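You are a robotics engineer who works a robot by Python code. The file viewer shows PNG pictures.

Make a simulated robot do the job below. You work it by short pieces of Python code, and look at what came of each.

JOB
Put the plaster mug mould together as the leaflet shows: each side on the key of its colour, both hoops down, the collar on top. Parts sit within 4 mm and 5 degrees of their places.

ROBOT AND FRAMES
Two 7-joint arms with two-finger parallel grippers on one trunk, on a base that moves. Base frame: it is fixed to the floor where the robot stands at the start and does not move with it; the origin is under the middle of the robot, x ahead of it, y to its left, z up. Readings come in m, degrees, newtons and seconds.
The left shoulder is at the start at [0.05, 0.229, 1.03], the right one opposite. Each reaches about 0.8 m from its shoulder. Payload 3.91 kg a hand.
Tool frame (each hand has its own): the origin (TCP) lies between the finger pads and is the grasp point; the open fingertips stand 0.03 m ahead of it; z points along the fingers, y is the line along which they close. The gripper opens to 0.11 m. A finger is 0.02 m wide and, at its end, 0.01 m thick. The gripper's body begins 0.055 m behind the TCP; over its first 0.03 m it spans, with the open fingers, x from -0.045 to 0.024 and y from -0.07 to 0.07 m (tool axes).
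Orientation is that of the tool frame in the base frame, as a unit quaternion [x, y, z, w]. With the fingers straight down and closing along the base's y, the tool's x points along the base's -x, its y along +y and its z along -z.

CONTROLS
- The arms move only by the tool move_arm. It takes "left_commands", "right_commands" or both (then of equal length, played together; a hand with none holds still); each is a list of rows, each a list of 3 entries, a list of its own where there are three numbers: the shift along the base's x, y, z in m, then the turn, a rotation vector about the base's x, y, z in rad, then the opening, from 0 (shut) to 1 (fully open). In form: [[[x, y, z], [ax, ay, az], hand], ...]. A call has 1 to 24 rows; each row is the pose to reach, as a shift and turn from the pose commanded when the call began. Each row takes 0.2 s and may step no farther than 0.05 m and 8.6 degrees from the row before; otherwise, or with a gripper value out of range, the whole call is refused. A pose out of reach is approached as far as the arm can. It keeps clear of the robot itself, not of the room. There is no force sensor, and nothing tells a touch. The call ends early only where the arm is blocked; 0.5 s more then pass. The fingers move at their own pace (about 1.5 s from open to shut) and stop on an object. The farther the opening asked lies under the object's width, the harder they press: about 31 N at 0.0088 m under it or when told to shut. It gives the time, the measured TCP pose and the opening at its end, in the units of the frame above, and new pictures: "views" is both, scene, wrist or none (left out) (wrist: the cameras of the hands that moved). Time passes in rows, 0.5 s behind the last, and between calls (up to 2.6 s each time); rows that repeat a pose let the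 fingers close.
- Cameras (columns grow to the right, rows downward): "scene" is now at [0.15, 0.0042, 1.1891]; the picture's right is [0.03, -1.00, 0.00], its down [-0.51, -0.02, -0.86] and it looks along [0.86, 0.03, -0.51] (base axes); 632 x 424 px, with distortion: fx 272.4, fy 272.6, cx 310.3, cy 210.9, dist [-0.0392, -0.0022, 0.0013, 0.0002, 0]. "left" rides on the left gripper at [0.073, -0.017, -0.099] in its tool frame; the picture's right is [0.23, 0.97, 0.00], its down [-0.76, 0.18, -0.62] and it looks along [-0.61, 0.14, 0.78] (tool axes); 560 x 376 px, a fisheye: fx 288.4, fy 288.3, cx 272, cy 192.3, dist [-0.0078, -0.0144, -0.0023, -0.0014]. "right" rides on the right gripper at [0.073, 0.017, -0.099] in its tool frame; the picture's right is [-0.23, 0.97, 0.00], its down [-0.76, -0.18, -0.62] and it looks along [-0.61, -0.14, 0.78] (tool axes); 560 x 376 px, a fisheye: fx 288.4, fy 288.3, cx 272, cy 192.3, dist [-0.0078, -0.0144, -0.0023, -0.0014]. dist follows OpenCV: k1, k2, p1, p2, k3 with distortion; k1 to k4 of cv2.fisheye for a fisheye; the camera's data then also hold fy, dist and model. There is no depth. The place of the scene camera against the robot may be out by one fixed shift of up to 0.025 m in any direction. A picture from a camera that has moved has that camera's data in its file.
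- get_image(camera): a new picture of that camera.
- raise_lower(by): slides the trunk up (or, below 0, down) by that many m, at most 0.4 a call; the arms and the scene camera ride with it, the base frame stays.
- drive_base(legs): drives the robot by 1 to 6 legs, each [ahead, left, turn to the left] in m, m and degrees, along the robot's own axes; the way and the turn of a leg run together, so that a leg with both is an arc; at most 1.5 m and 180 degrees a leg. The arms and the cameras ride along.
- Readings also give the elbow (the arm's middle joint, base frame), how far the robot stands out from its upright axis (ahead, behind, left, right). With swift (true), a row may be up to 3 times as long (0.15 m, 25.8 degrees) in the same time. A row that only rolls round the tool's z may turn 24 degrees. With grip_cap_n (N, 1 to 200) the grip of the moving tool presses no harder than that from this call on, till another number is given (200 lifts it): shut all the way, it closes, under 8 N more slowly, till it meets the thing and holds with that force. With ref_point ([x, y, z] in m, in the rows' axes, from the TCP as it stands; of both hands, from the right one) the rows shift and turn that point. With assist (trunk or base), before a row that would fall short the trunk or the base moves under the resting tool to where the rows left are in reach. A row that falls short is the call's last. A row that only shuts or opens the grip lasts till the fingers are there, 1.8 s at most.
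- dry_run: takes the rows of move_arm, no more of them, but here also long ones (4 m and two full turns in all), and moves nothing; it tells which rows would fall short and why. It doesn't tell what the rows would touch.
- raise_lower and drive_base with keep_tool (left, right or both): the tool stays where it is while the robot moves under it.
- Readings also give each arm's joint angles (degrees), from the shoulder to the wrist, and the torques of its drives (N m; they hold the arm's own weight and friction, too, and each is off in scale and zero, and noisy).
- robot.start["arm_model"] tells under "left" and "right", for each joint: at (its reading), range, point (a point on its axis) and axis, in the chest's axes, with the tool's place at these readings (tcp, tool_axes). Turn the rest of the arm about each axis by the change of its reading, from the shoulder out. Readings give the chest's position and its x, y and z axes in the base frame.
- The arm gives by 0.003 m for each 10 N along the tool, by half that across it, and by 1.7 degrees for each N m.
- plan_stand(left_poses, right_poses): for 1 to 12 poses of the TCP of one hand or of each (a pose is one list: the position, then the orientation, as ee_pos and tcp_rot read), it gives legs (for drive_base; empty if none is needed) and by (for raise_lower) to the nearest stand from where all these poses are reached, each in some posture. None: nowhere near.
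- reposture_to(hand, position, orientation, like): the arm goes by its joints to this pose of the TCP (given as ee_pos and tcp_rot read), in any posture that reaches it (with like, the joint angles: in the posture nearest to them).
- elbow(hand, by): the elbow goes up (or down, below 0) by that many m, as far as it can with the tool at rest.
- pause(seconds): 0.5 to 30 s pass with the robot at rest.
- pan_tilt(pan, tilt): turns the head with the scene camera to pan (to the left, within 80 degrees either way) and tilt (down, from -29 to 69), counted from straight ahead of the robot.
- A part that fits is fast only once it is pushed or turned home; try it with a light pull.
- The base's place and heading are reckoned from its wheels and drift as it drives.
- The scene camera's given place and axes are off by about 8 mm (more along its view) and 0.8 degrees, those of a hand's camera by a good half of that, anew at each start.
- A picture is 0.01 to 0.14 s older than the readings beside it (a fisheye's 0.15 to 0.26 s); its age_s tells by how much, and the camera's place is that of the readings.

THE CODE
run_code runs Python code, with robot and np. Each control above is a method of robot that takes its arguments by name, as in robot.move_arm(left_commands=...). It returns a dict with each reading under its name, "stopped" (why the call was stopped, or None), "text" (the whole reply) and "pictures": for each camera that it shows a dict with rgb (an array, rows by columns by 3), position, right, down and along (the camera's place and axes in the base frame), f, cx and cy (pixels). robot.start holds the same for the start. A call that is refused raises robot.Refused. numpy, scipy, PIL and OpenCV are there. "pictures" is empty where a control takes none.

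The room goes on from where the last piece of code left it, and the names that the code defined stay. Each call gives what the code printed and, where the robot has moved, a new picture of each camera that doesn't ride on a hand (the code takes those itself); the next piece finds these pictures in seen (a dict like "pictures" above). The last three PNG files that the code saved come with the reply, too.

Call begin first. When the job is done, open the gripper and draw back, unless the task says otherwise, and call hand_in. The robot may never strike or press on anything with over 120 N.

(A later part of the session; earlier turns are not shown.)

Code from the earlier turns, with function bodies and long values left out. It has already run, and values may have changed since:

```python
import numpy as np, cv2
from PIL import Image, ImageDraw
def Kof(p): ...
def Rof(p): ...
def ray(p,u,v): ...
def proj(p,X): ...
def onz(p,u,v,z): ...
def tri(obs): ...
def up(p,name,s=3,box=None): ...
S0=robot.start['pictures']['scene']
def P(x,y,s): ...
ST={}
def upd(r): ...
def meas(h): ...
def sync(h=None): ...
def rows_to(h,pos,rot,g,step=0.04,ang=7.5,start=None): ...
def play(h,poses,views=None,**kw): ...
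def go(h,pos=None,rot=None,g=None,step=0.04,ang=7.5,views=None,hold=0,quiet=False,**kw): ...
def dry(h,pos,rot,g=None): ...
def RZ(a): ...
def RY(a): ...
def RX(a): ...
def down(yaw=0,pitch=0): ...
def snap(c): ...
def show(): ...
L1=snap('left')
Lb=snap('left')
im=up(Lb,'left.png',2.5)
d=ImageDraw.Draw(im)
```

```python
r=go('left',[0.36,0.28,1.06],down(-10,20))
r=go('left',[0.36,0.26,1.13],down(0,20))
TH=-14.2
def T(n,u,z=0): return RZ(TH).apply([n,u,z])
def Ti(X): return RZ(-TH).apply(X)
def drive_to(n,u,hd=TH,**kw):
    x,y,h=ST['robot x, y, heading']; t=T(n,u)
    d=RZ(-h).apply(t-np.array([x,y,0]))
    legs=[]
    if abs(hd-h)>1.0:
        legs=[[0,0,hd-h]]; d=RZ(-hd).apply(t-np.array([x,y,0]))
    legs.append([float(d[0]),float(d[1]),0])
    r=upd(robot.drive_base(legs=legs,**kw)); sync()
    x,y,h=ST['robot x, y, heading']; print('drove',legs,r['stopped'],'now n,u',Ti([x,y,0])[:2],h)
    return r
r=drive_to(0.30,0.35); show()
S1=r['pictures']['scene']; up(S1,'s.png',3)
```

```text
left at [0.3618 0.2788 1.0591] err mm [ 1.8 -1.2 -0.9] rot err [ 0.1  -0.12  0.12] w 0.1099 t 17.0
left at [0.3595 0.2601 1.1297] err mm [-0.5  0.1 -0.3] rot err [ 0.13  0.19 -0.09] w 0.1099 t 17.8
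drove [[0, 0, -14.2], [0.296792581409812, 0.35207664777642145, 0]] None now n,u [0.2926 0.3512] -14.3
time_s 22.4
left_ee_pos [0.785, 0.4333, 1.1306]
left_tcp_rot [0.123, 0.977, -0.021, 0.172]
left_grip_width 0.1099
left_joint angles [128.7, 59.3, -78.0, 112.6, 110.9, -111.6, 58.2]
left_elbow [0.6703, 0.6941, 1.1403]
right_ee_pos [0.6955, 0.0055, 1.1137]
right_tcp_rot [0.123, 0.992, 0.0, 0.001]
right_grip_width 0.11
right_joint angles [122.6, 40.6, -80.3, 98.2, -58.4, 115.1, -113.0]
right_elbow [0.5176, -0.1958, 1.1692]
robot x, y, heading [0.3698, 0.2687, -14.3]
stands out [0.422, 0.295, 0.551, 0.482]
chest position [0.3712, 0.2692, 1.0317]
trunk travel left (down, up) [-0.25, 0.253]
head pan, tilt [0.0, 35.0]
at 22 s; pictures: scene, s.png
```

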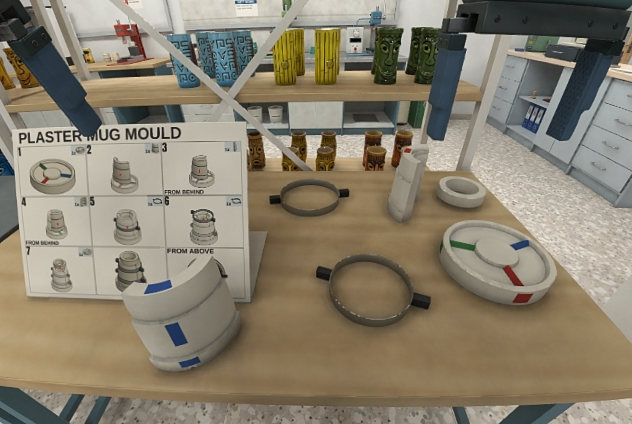

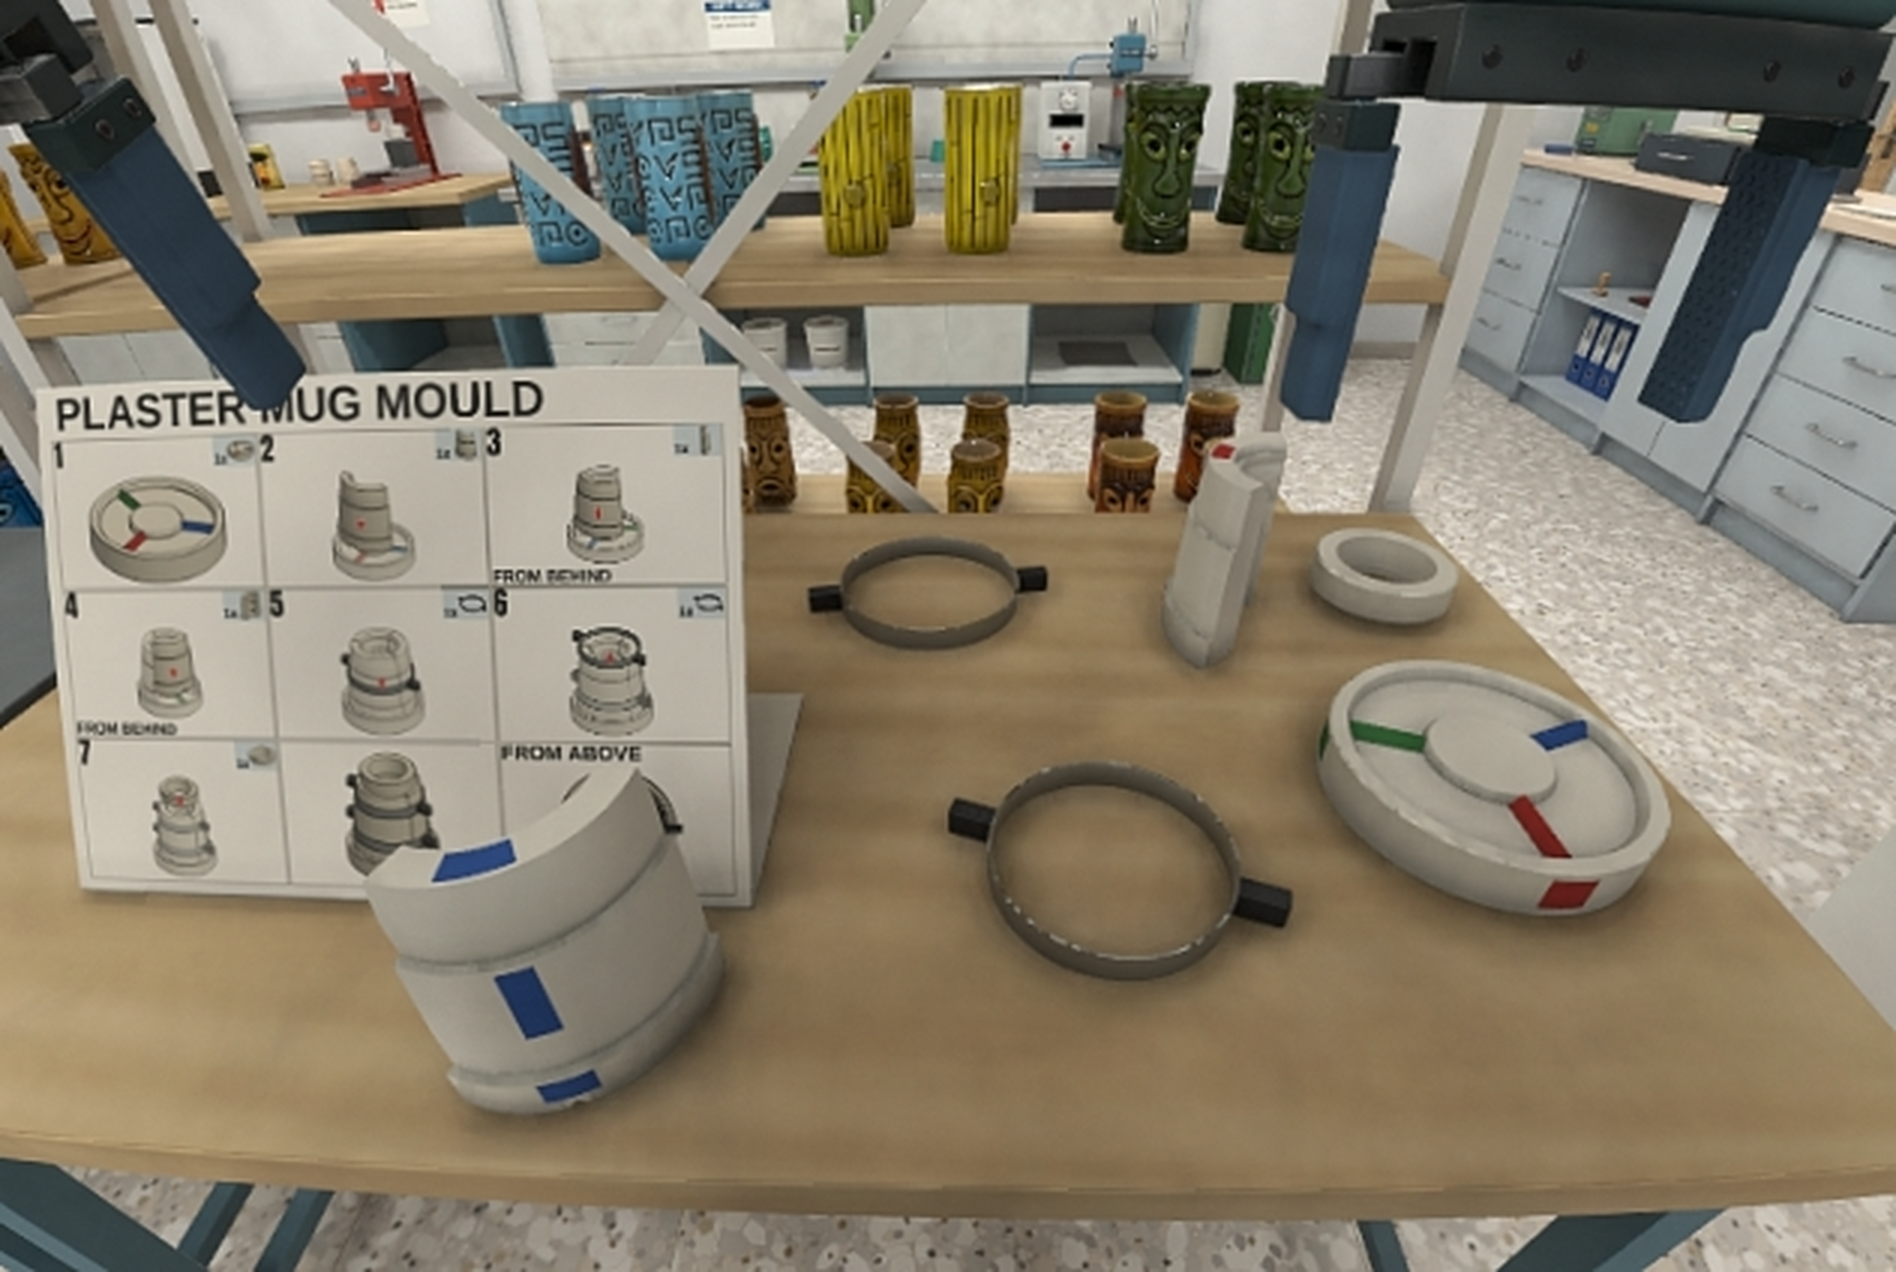

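```python
def Pr(x,y,s,W=560,H=376): return P(W*s-1-x,H*s-1-y,s)
LC={}
for n,o in dict(tl=[(S0,*P(398,316,3)),(S1,*P(38,390,3)),(L1,*Pr(410,535,3))],tr=[(S0,*P(724,325,3)),(S1,*P(739,366,3))],bl=[(S0,*P(365,582,3)),(S1,*P(80,888,3)),(L1,*Pr(236,1036,3))],br=[(S0,*P(685,632,3)),(S1,*P(751,906,3))],
   bluetop=[(S0,*P(525,521,3)),(S1,*P(474,861,3))],red=[(S0,*P(1167,693,3)),(S1,*P(1567,894,3))],redtop=[(S0,*P(1070,421,3)),(S1,*P(1222,452,3)),(L1,*Pr(1504,877,3))]).items():
    X,e=tri(o); LC[n]=X; print(n,X,Ti(X),e)
```

```text
tl [1.1203 0.6657 1.0381] [0.9228 0.9201 1.0381] [0.0022 0.0086 0.0106]
tr [0.9465 0.2273 1.053 ] [0.8619 0.4526 1.053 ] [0.0004 0.0004]
bl [0.9505 0.694  0.7664] [0.7512 0.9059 0.7664] [0.0085 0.0065 0.0114]
br [0.8134 0.2627 0.7956] [0.7241 0.4542 0.7956] [0.0008 0.0008]
bluetop [0.7482 0.3532 0.9362] [0.6387 0.5259 0.9362] [0.0012 0.0012]
red [ 0.6925 -0.1651  0.8188] [0.7118 0.0098 0.8188] [0.0006 0.0006]
redtop [ 1.0087 -0.1119  0.9426] [1.0054 0.139  0.9426] [0.0036 0.0048 0.0084]
at 22 s; pictures: none, as the robot has not moved
```

```python
CAM={'left':np.array([0.073,-0.017,-0.099]),'right':np.array([0.073,0.017,-0.099])}
def tcp_for_cam(h,c,rot): return np.array(c)-rot.apply(CAM[h])
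def rect(p,o,ex,ey,w,h,res):
    xs=np.arange(0,w,res); ys=np.arange(0,h,res)
    G=o+xs[None,:,None]*np.array(ex)+ys[:,None,None]*np.array(ey)
    q=proj(p,G.reshape(-1,3)).reshape(len(ys),len(xs),2).astype(np.float32)
    return cv2.remap(p['rgb'],q[...,0],q[...,1],cv2.INTER_CUBIC)
ey=(LC['br']-LC['tr']); ey/=np.linalg.norm(ey); ex=T(0,-1)
LO=LC['tr']-ex*0.42
rot=down(TH,50)
tp=tcp_for_cam('left',T(0.64,0.62,1.07),rot); print(Ti(tp), Ti(tp+rot.apply([0,0,.03])))
dry('left',tp,rot)
```

```text
[0.7628 0.637  1.0623] [0.7857 0.637  1.043 ]
every row is in reach
at 22 s; pictures: scene
```

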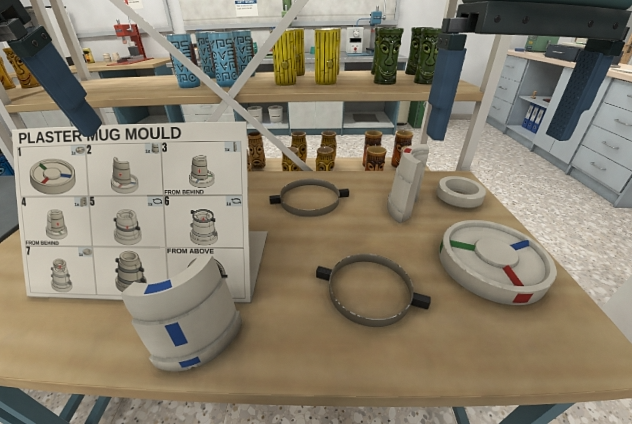

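```python
go('left',tp+[0,0,0.05],rot); go('left',tp,rot)
L2=snap('left'); up(L2,'left.png',3).rotate(180).save('left.png')
Image.fromarray(rect(L2,LO,ex,ey,0.43,0.30,0.00025)).save('rect.png')
```

```text
left at [0.8953 0.4314 1.1102] err mm [-0.4168  0.9744 -2.0853] rot err [-0.24 -0.05  0.02] w 0.1099 t 23.8
left at [0.8952 0.432  1.0602] err mm [-0.5168  1.5744 -2.0853] rot err [-0.36 -0.14 -0.02] w 0.1099 t 24.6
at 25 s; pictures: scene, left.png, rect.png
```

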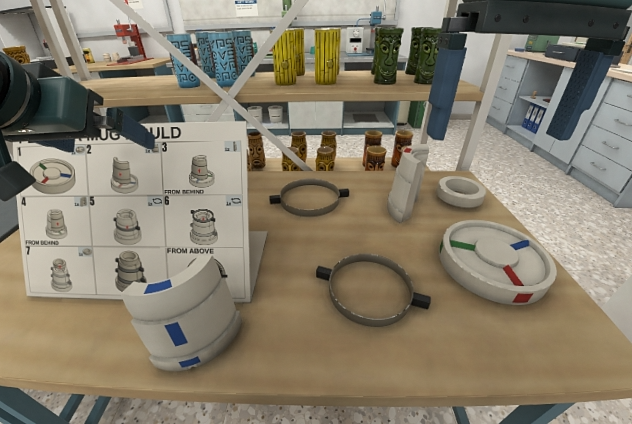

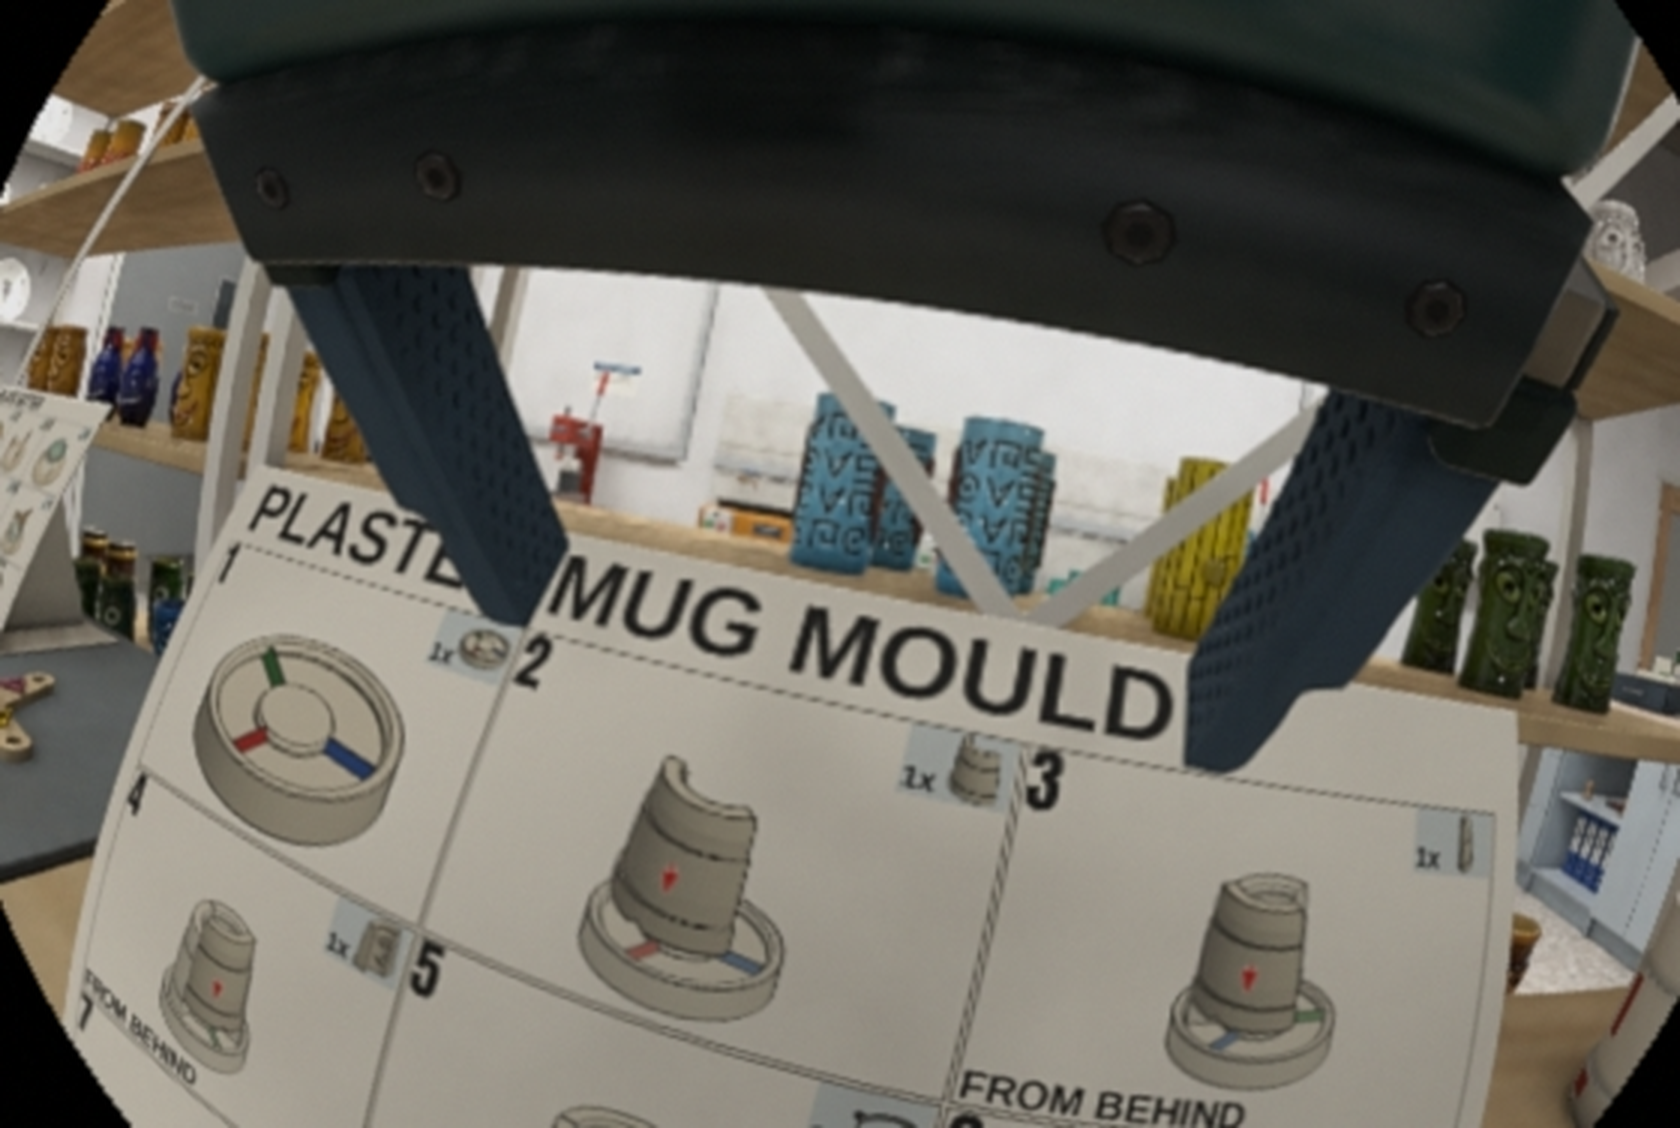

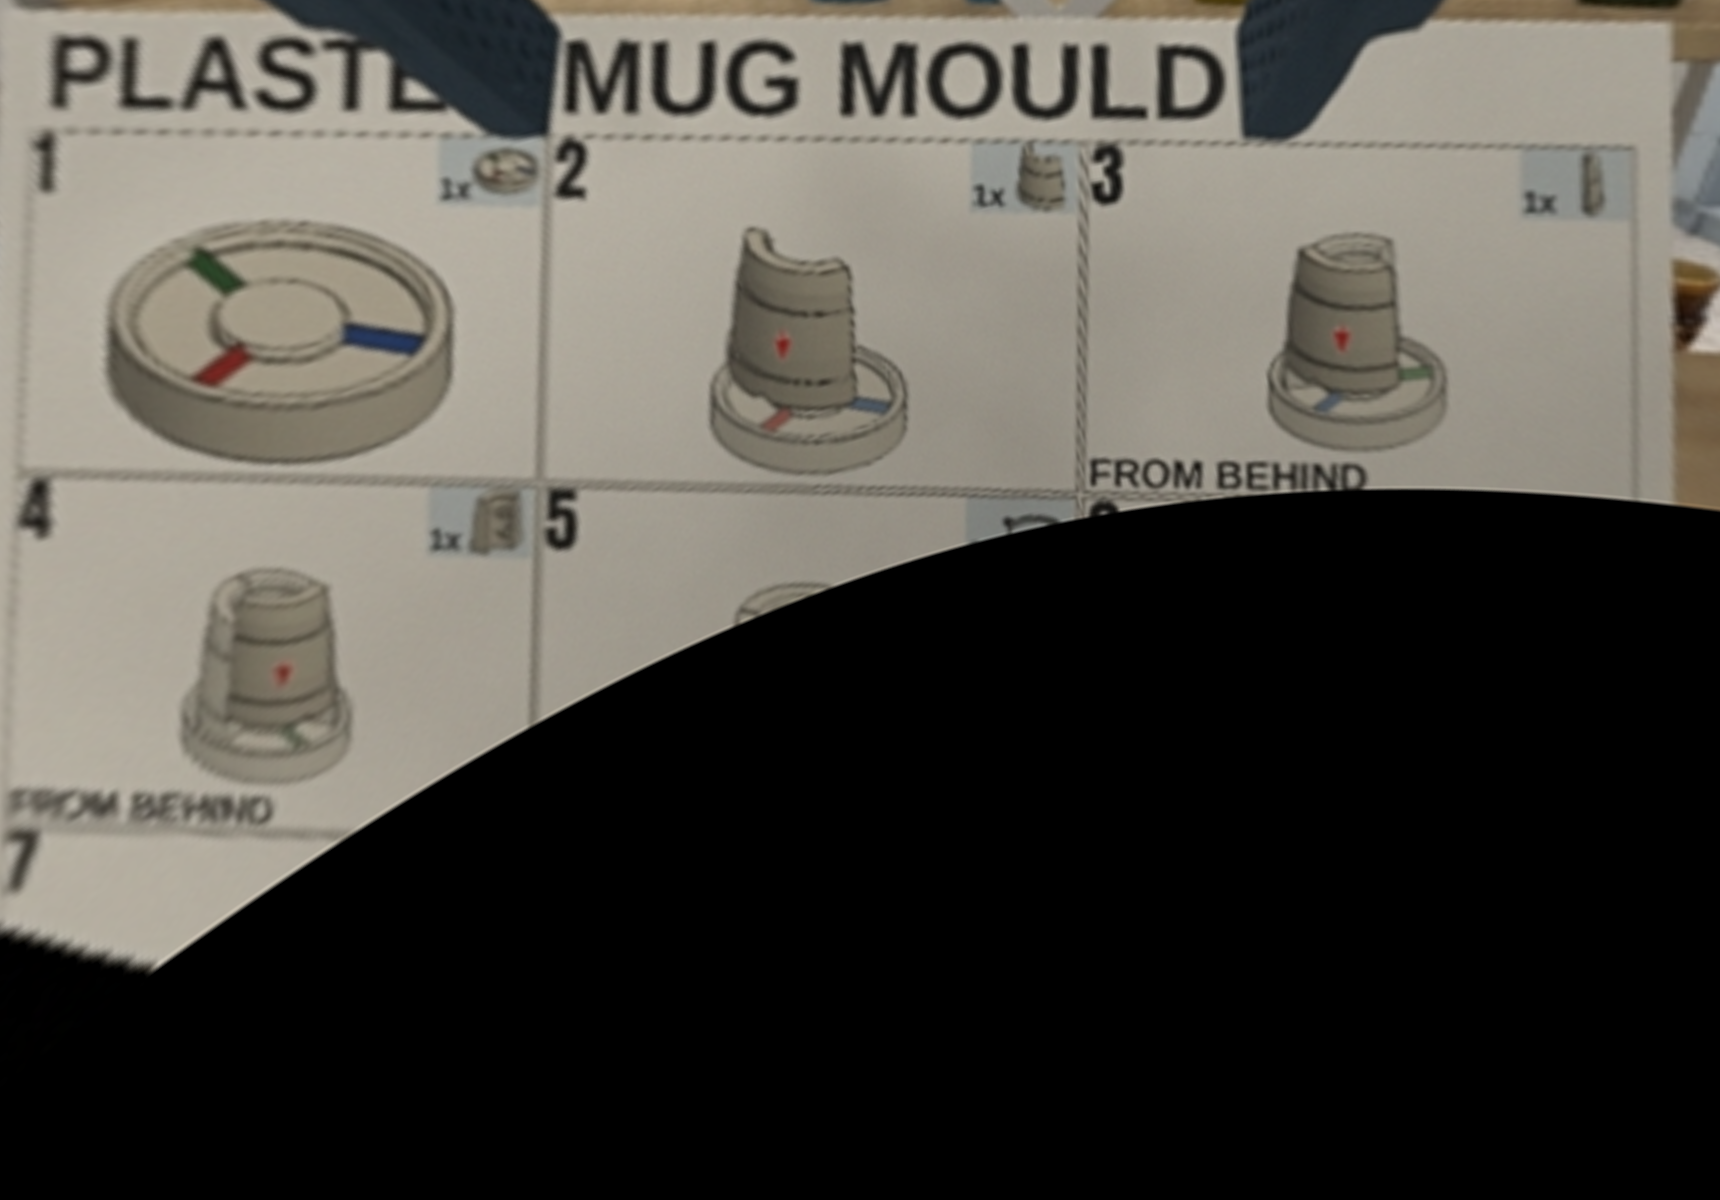

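```python
rot=down(TH,18)
tp=tcp_for_cam('left',T(0.645,0.61,1.085),rot); print(Ti(tp), Ti(tp+rot.apply([0,0,.03])))
go('left',tp,rot)
L3=snap('left'); up(L3,'left.png',3).rotate(180).save('left.png')
Image.fromarray(rect(L3,LO,ex,ey,0.43,0.30,0.00025)).save('rect.png')
```

```text
[0.745  0.627  1.0134] [0.7543 0.627  0.9849]
left at [0.8739 0.4255 1.0105] err mm [-2.1637  0.4166 -2.9036] rot err [ 0.17  0.   -0.08] w 0.1099 t 26.0
at 26 s; pictures: scene, left.png, rect.png
```

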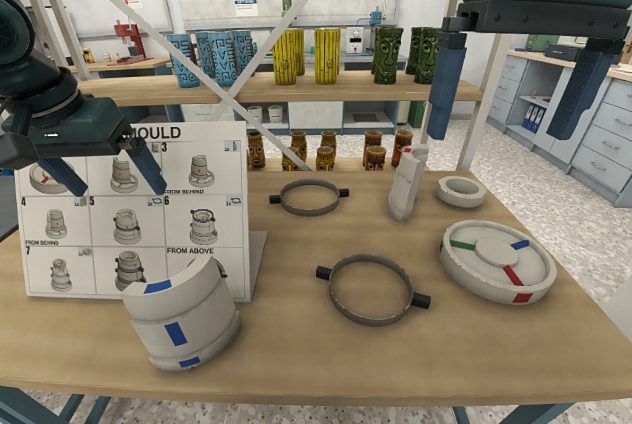

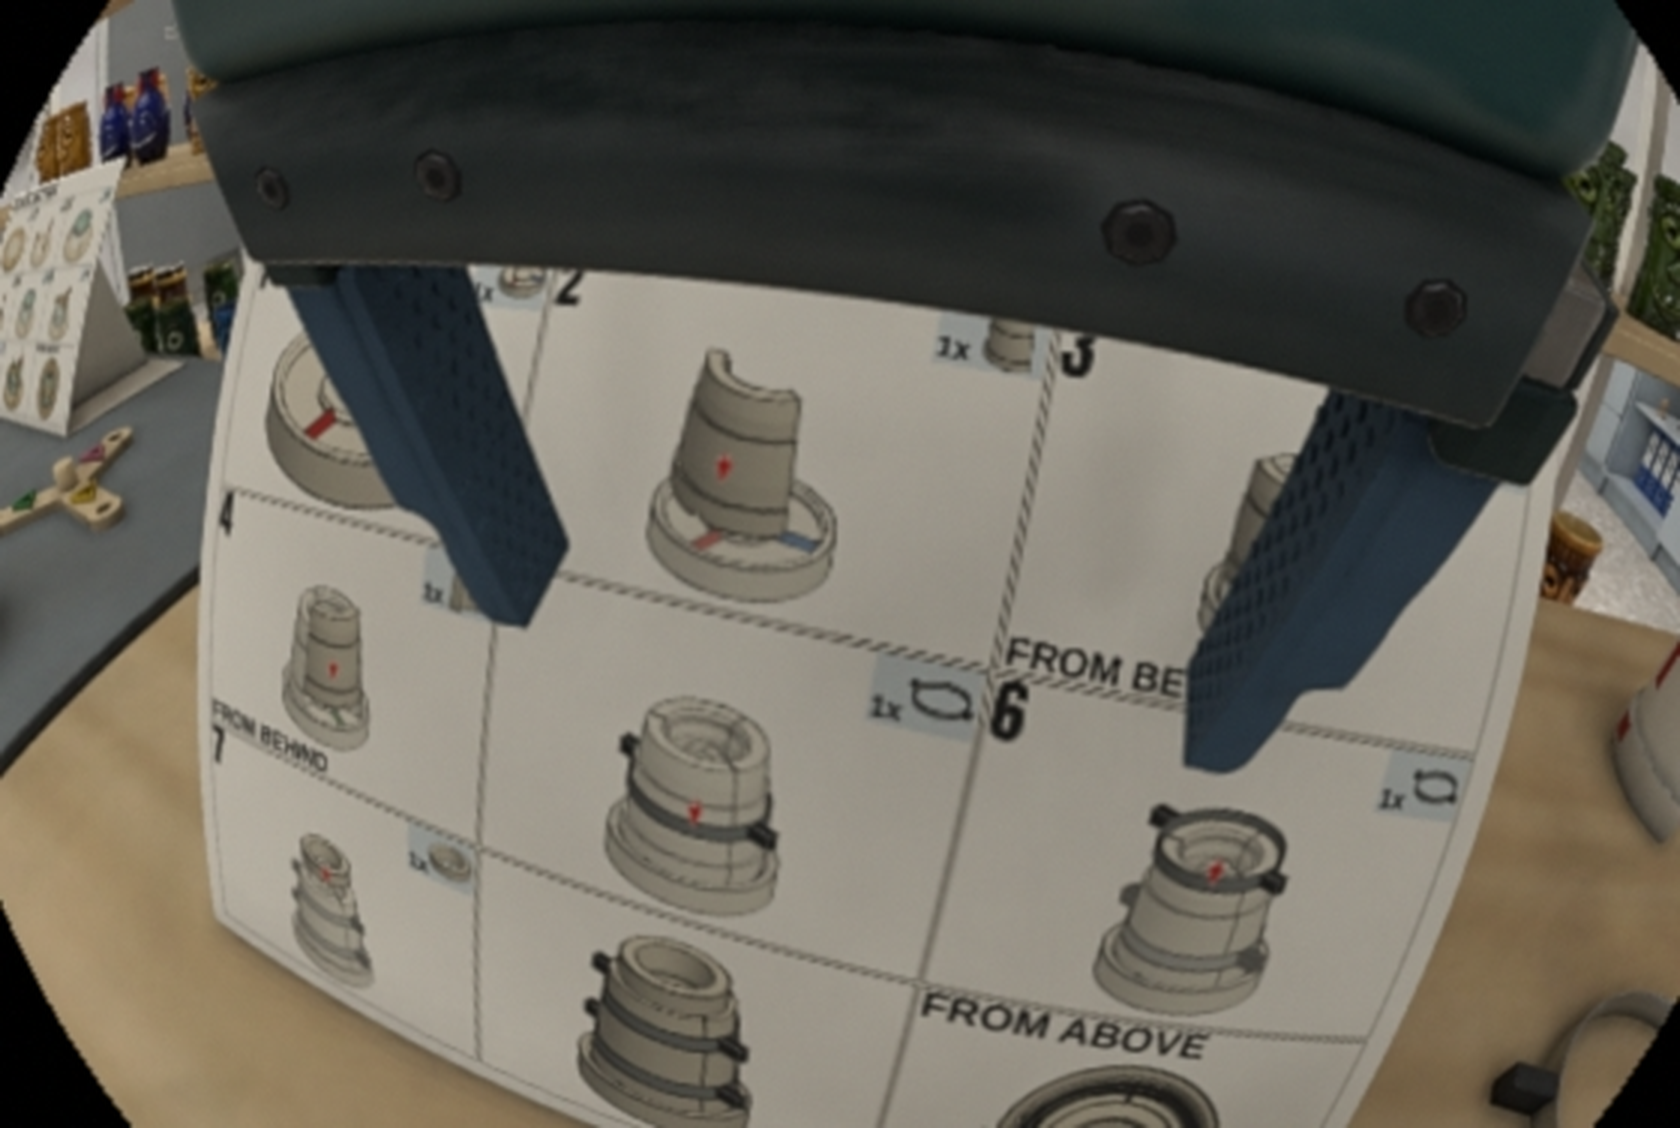

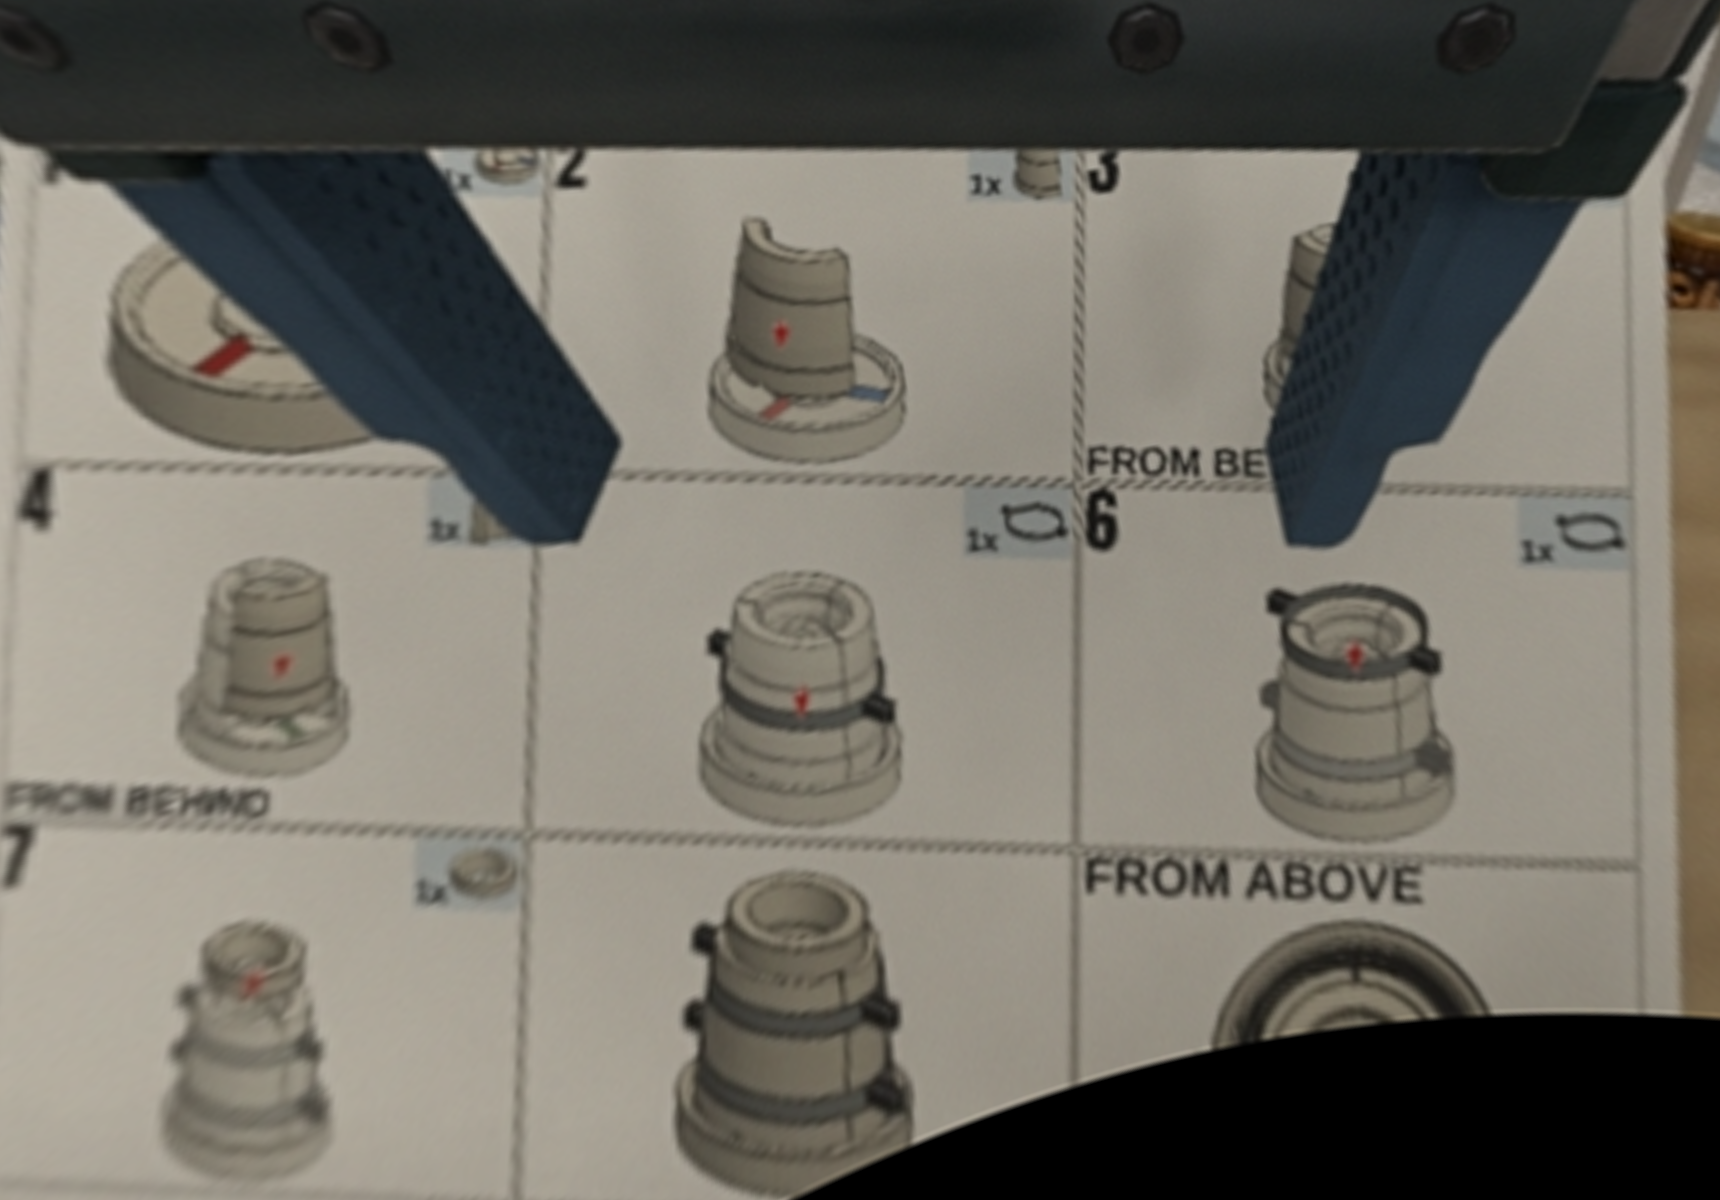

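```python
rot=down(TH,0)
tp=tcp_for_cam('left',T(0.665,0.56,1.11),rot); print(Ti(tp), Ti(tp+rot.apply([0,0,.03])))
go('left',tp,rot)
L4=snap('left'); up(L4,'left.png',3).rotate(180).save('left.png')
Image.fromarray(rect(L4,LO+ex*0.12+ey*0.11,ex,ey,0.31,0.20,0.0002)).save('rect.png')
```

```text
[0.738 0.577 1.011] [0.738 0.577 0.981]
left at [0.856 0.378 1.01 ] err mm [-0.993  -0.3331 -1.    ] rot err [ 0.03  0.23 -0.05] w 0.1099 t 27.1
at 27 s; pictures: scene, left.png, rect.png
```

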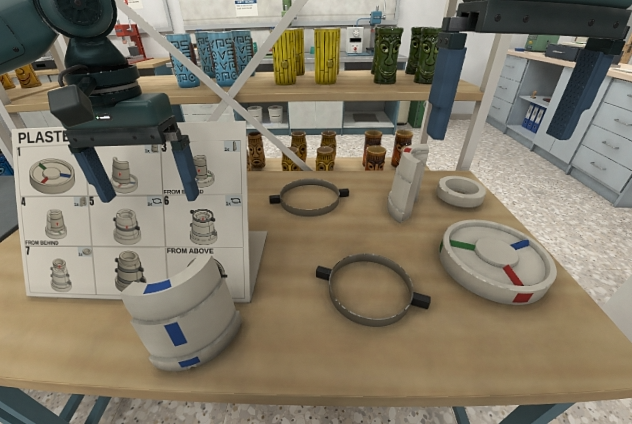

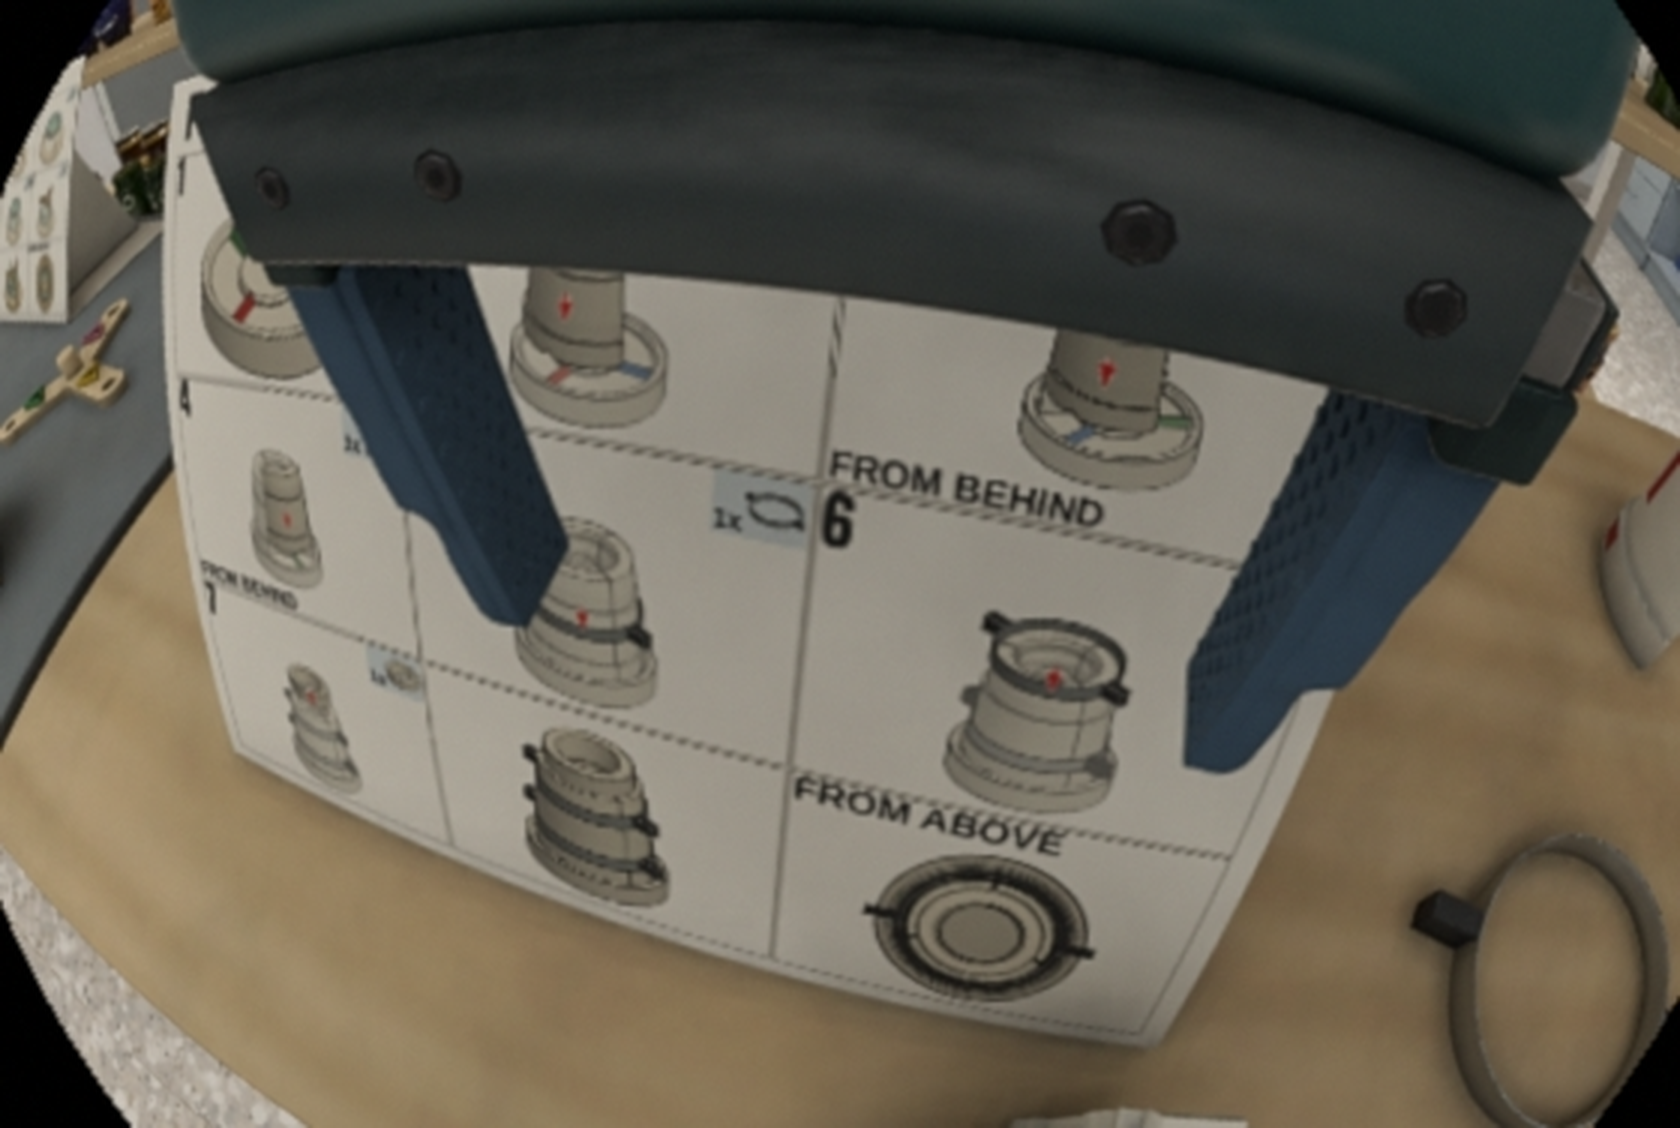

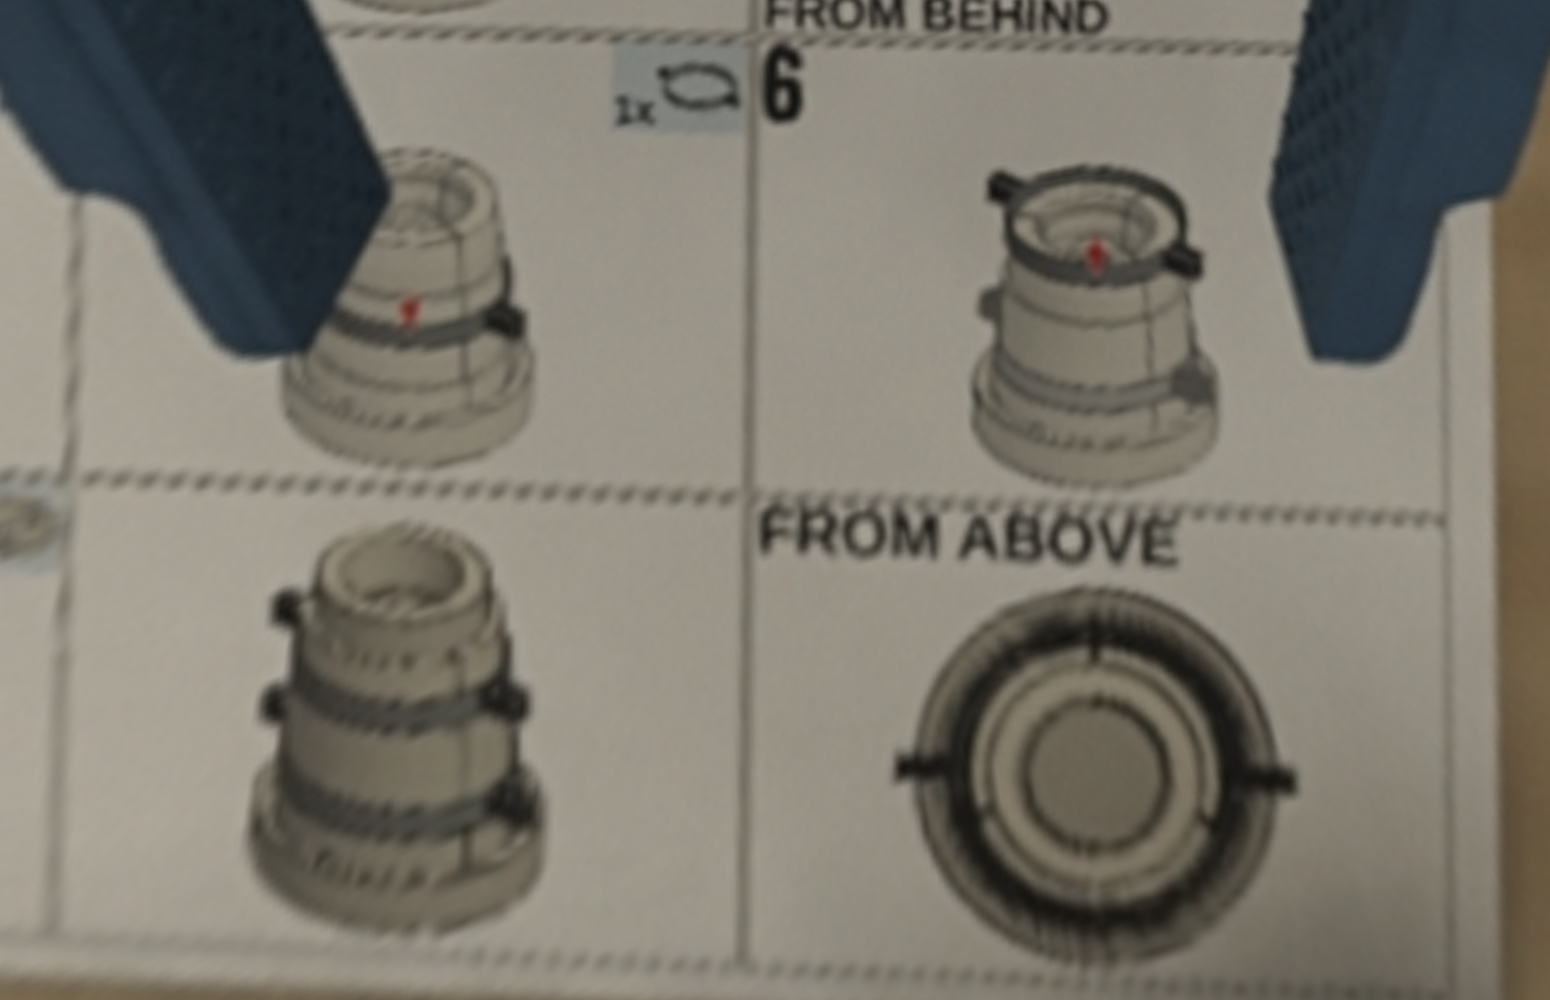

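```python
go('left',T(0.68,0.56,1.10),down(TH,10))
r=upd(robot.raise_lower(by=0.14)); sync(); show()
r=drive_to(0.38,0.33); show()
S2=r['pictures']['scene']; up(S2,'s.png',3)
```

```text
left at [0.7957 0.3747 1.0984] err mm [-0.895  -1.3804 -1.6   ] rot err [ 0.06 -0.18  0.14] w 0.1099 t 28.1
time_s 30.4
left_ee_pos [0.7954, 0.3762, 1.2397]
left_tcp_rot [0.122, 0.989, -0.01, 0.087]
left_grip_width 0.1099
left_joint angles [128.5, 48.9, -87.9, 106.8, 115.5, -106.6, 61.9]
left_elbow [0.6956, 0.6539, 1.305]
right_ee_pos [0.696, 0.0055, 1.2525]
right_tcp_rot [0.123, 0.992, 0.0, 0.001]
right_grip_width 0.11
right_joint angles [122.6, 40.7, -80.4, 98.3, -58.4, 115.0, -113.0]
right_elbow [0.5184, -0.199, 1.3095]
robot x, y, heading [0.3701, 0.2688, -14.3]
stands out [0.423, 0.295, 0.511, 0.482]
chest position [0.3722, 0.2682, 1.1709]
trunk travel left (down, up) [-0.39, 0.113]
head pan, tilt [0.0, 35.0]
drove [[0.08718407529249377, -0.021223041050427344, 0]] None now n,u [0.384  0.3295] -13.9
time_s 31.8
left_ee_pos [0.8765, 0.334, 1.2389]
left_tcp_rot [0.122, 0.989, -0.01, 0.087]
left_grip_width 0.1099
left_joint angles [128.5, 48.9, -87.9, 106.8, 115.5, -106.6, 61.9]
left_elbow [0.7761, 0.6114, 1.3099]
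right_ee_pos [0.7753, -0.0346, 1.253]
right_tcp_rot [0.123, 0.992, 0.0, 0.0]
right_grip_width 0.11
right_joint angles [122.6, 40.7, -80.4, 98.3, -58.4, 115.0, -113.0]
right_elbow [0.5983, -0.2381, 1.307]
robot x, y, heading [0.4531, 0.2252, -13.9]
stands out [0.423, 0.295, 0.511, 0.482]
chest position [0.4523, 0.227, 1.1699]
trunk travel left (down, up) [-0.391, 0.112]
head pan, tilt [0.0, 35.1]
at 32 s; pictures: scene, s.png
```

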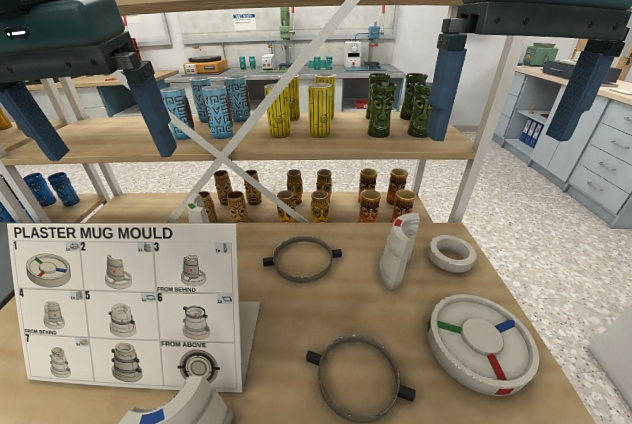

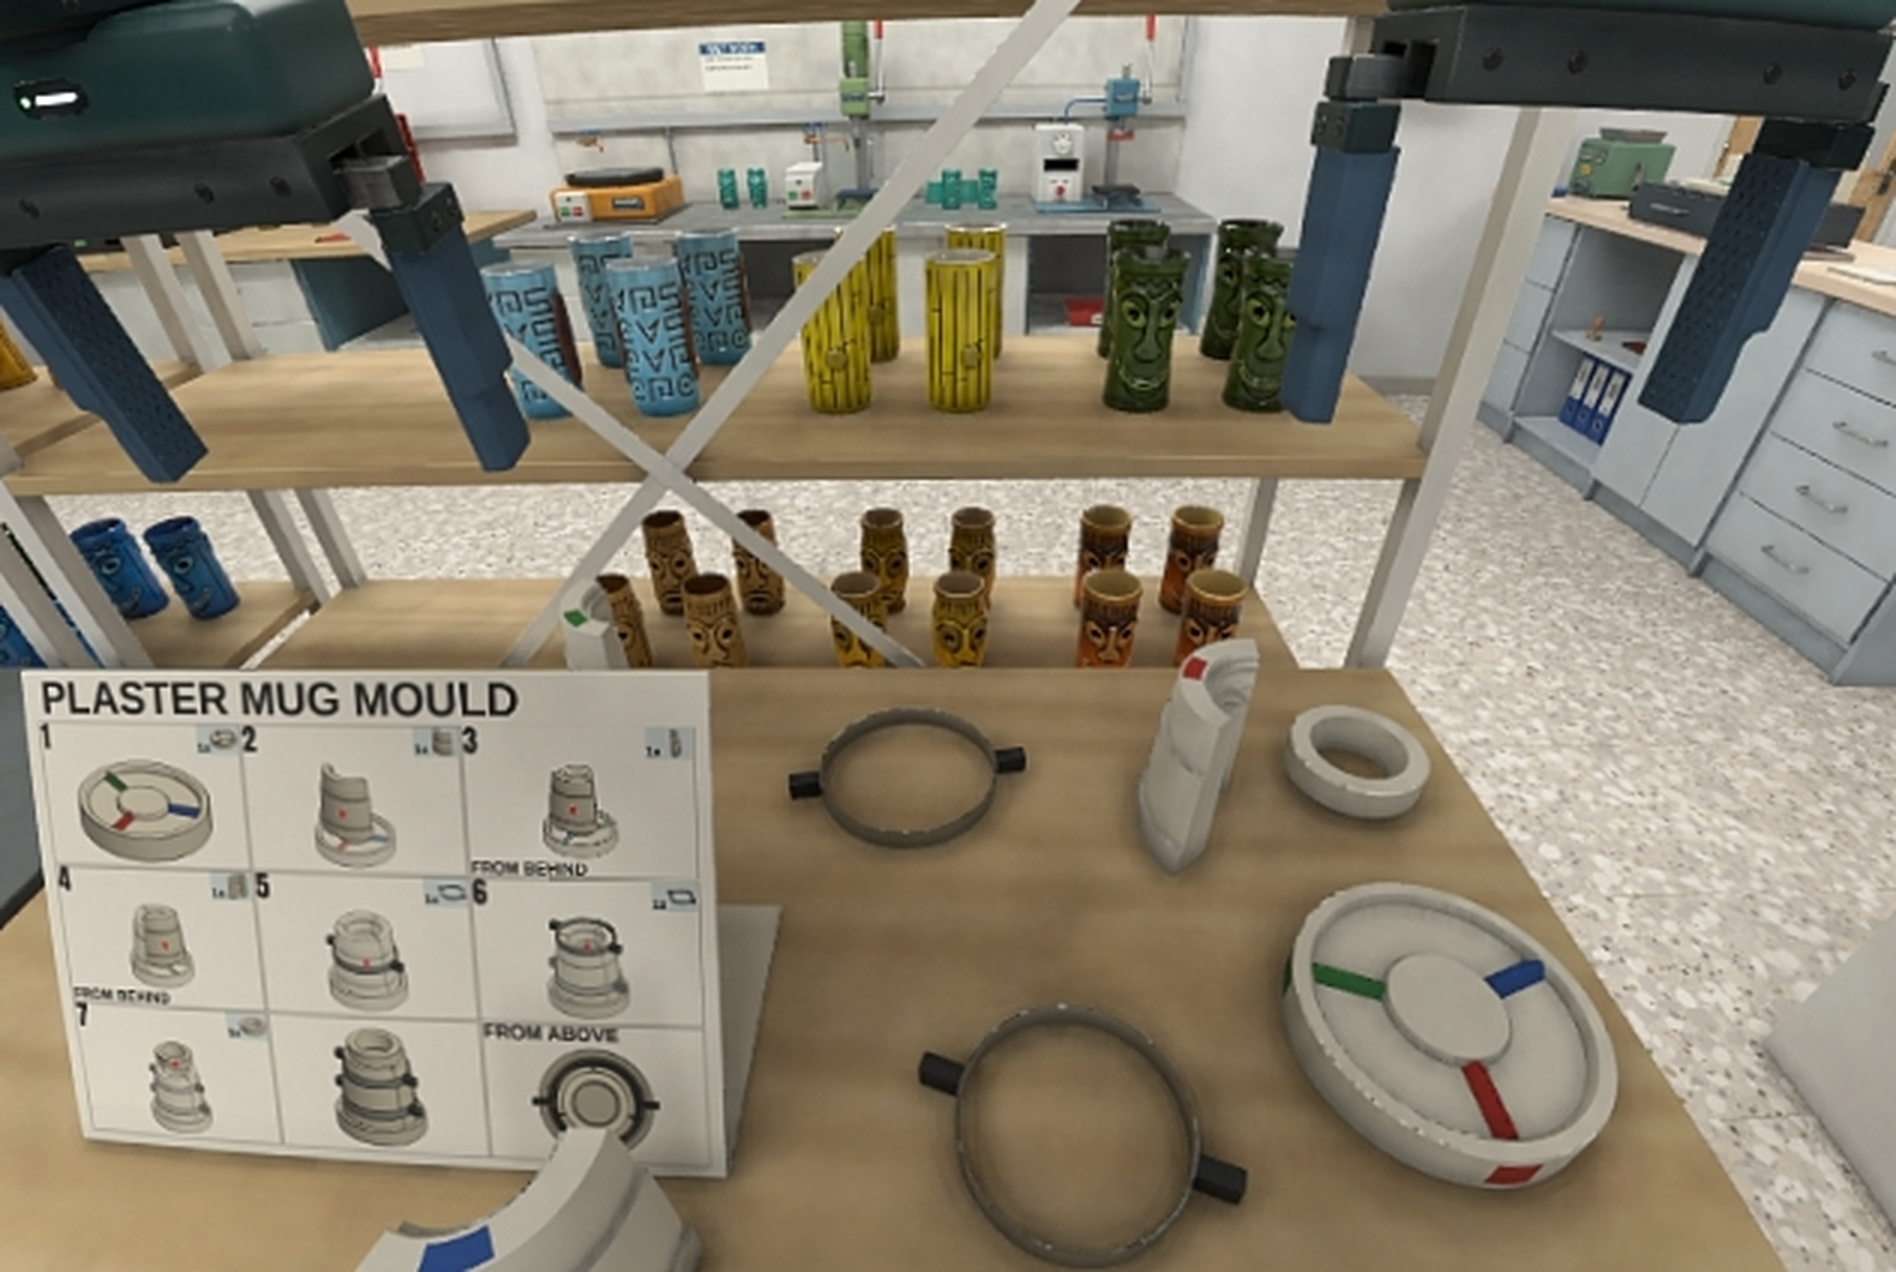

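```python
for n,o in dict(X=[(S1,*P(688,292,3)),(S2,*P(672,470,3))],shelfR=[(S1,*P(1441,275,3)),(S2,*P(1420,452,3))],tBR=[(S1,*P(1412,516,3)),(S2,*P(1386,669,3))],
  redtop=[(S1,*P(1222,452,3)),(S2,*P(1195,668,3))],tr=[(S1,*P(739,366,3)),(S2,*P(709,672,3))],br=[(S1,*P(751,906,3)),(S2,*P(725,1177,3))],back=[(S1,*P(803,695,3)),(S2,*P(781,906,3))]).items():
    X,e=tri(o); print(n,Ti(X),e)
print('green',Ti(onz(S2,*P(575,617,3),0.94)))
dry('left',T(0.98,0.60,1.19),down(TH,10))
```

```text
X [1.2361 0.5784 1.0096] [0.0019 0.0019]
shelfR [ 1.2384 -0.1195  1.029 ] [0.0007 0.0007]
tBR [ 1.2175 -0.1562  0.7905] [0.0019 0.0019]
redtop [1.0252 0.1321 0.9395] [0.0008 0.0008]
tr [0.8797 0.4555 1.0478] [0.0011 0.0011]
br [0.7307 0.4551 0.7877] [0.0007 0.0007]
back [0.9229 0.4507 0.7852] [0.0007 0.0007]
green [1.0935 0.6334 0.94  ]
every row is in reach
at 32 s; pictures: scene
```

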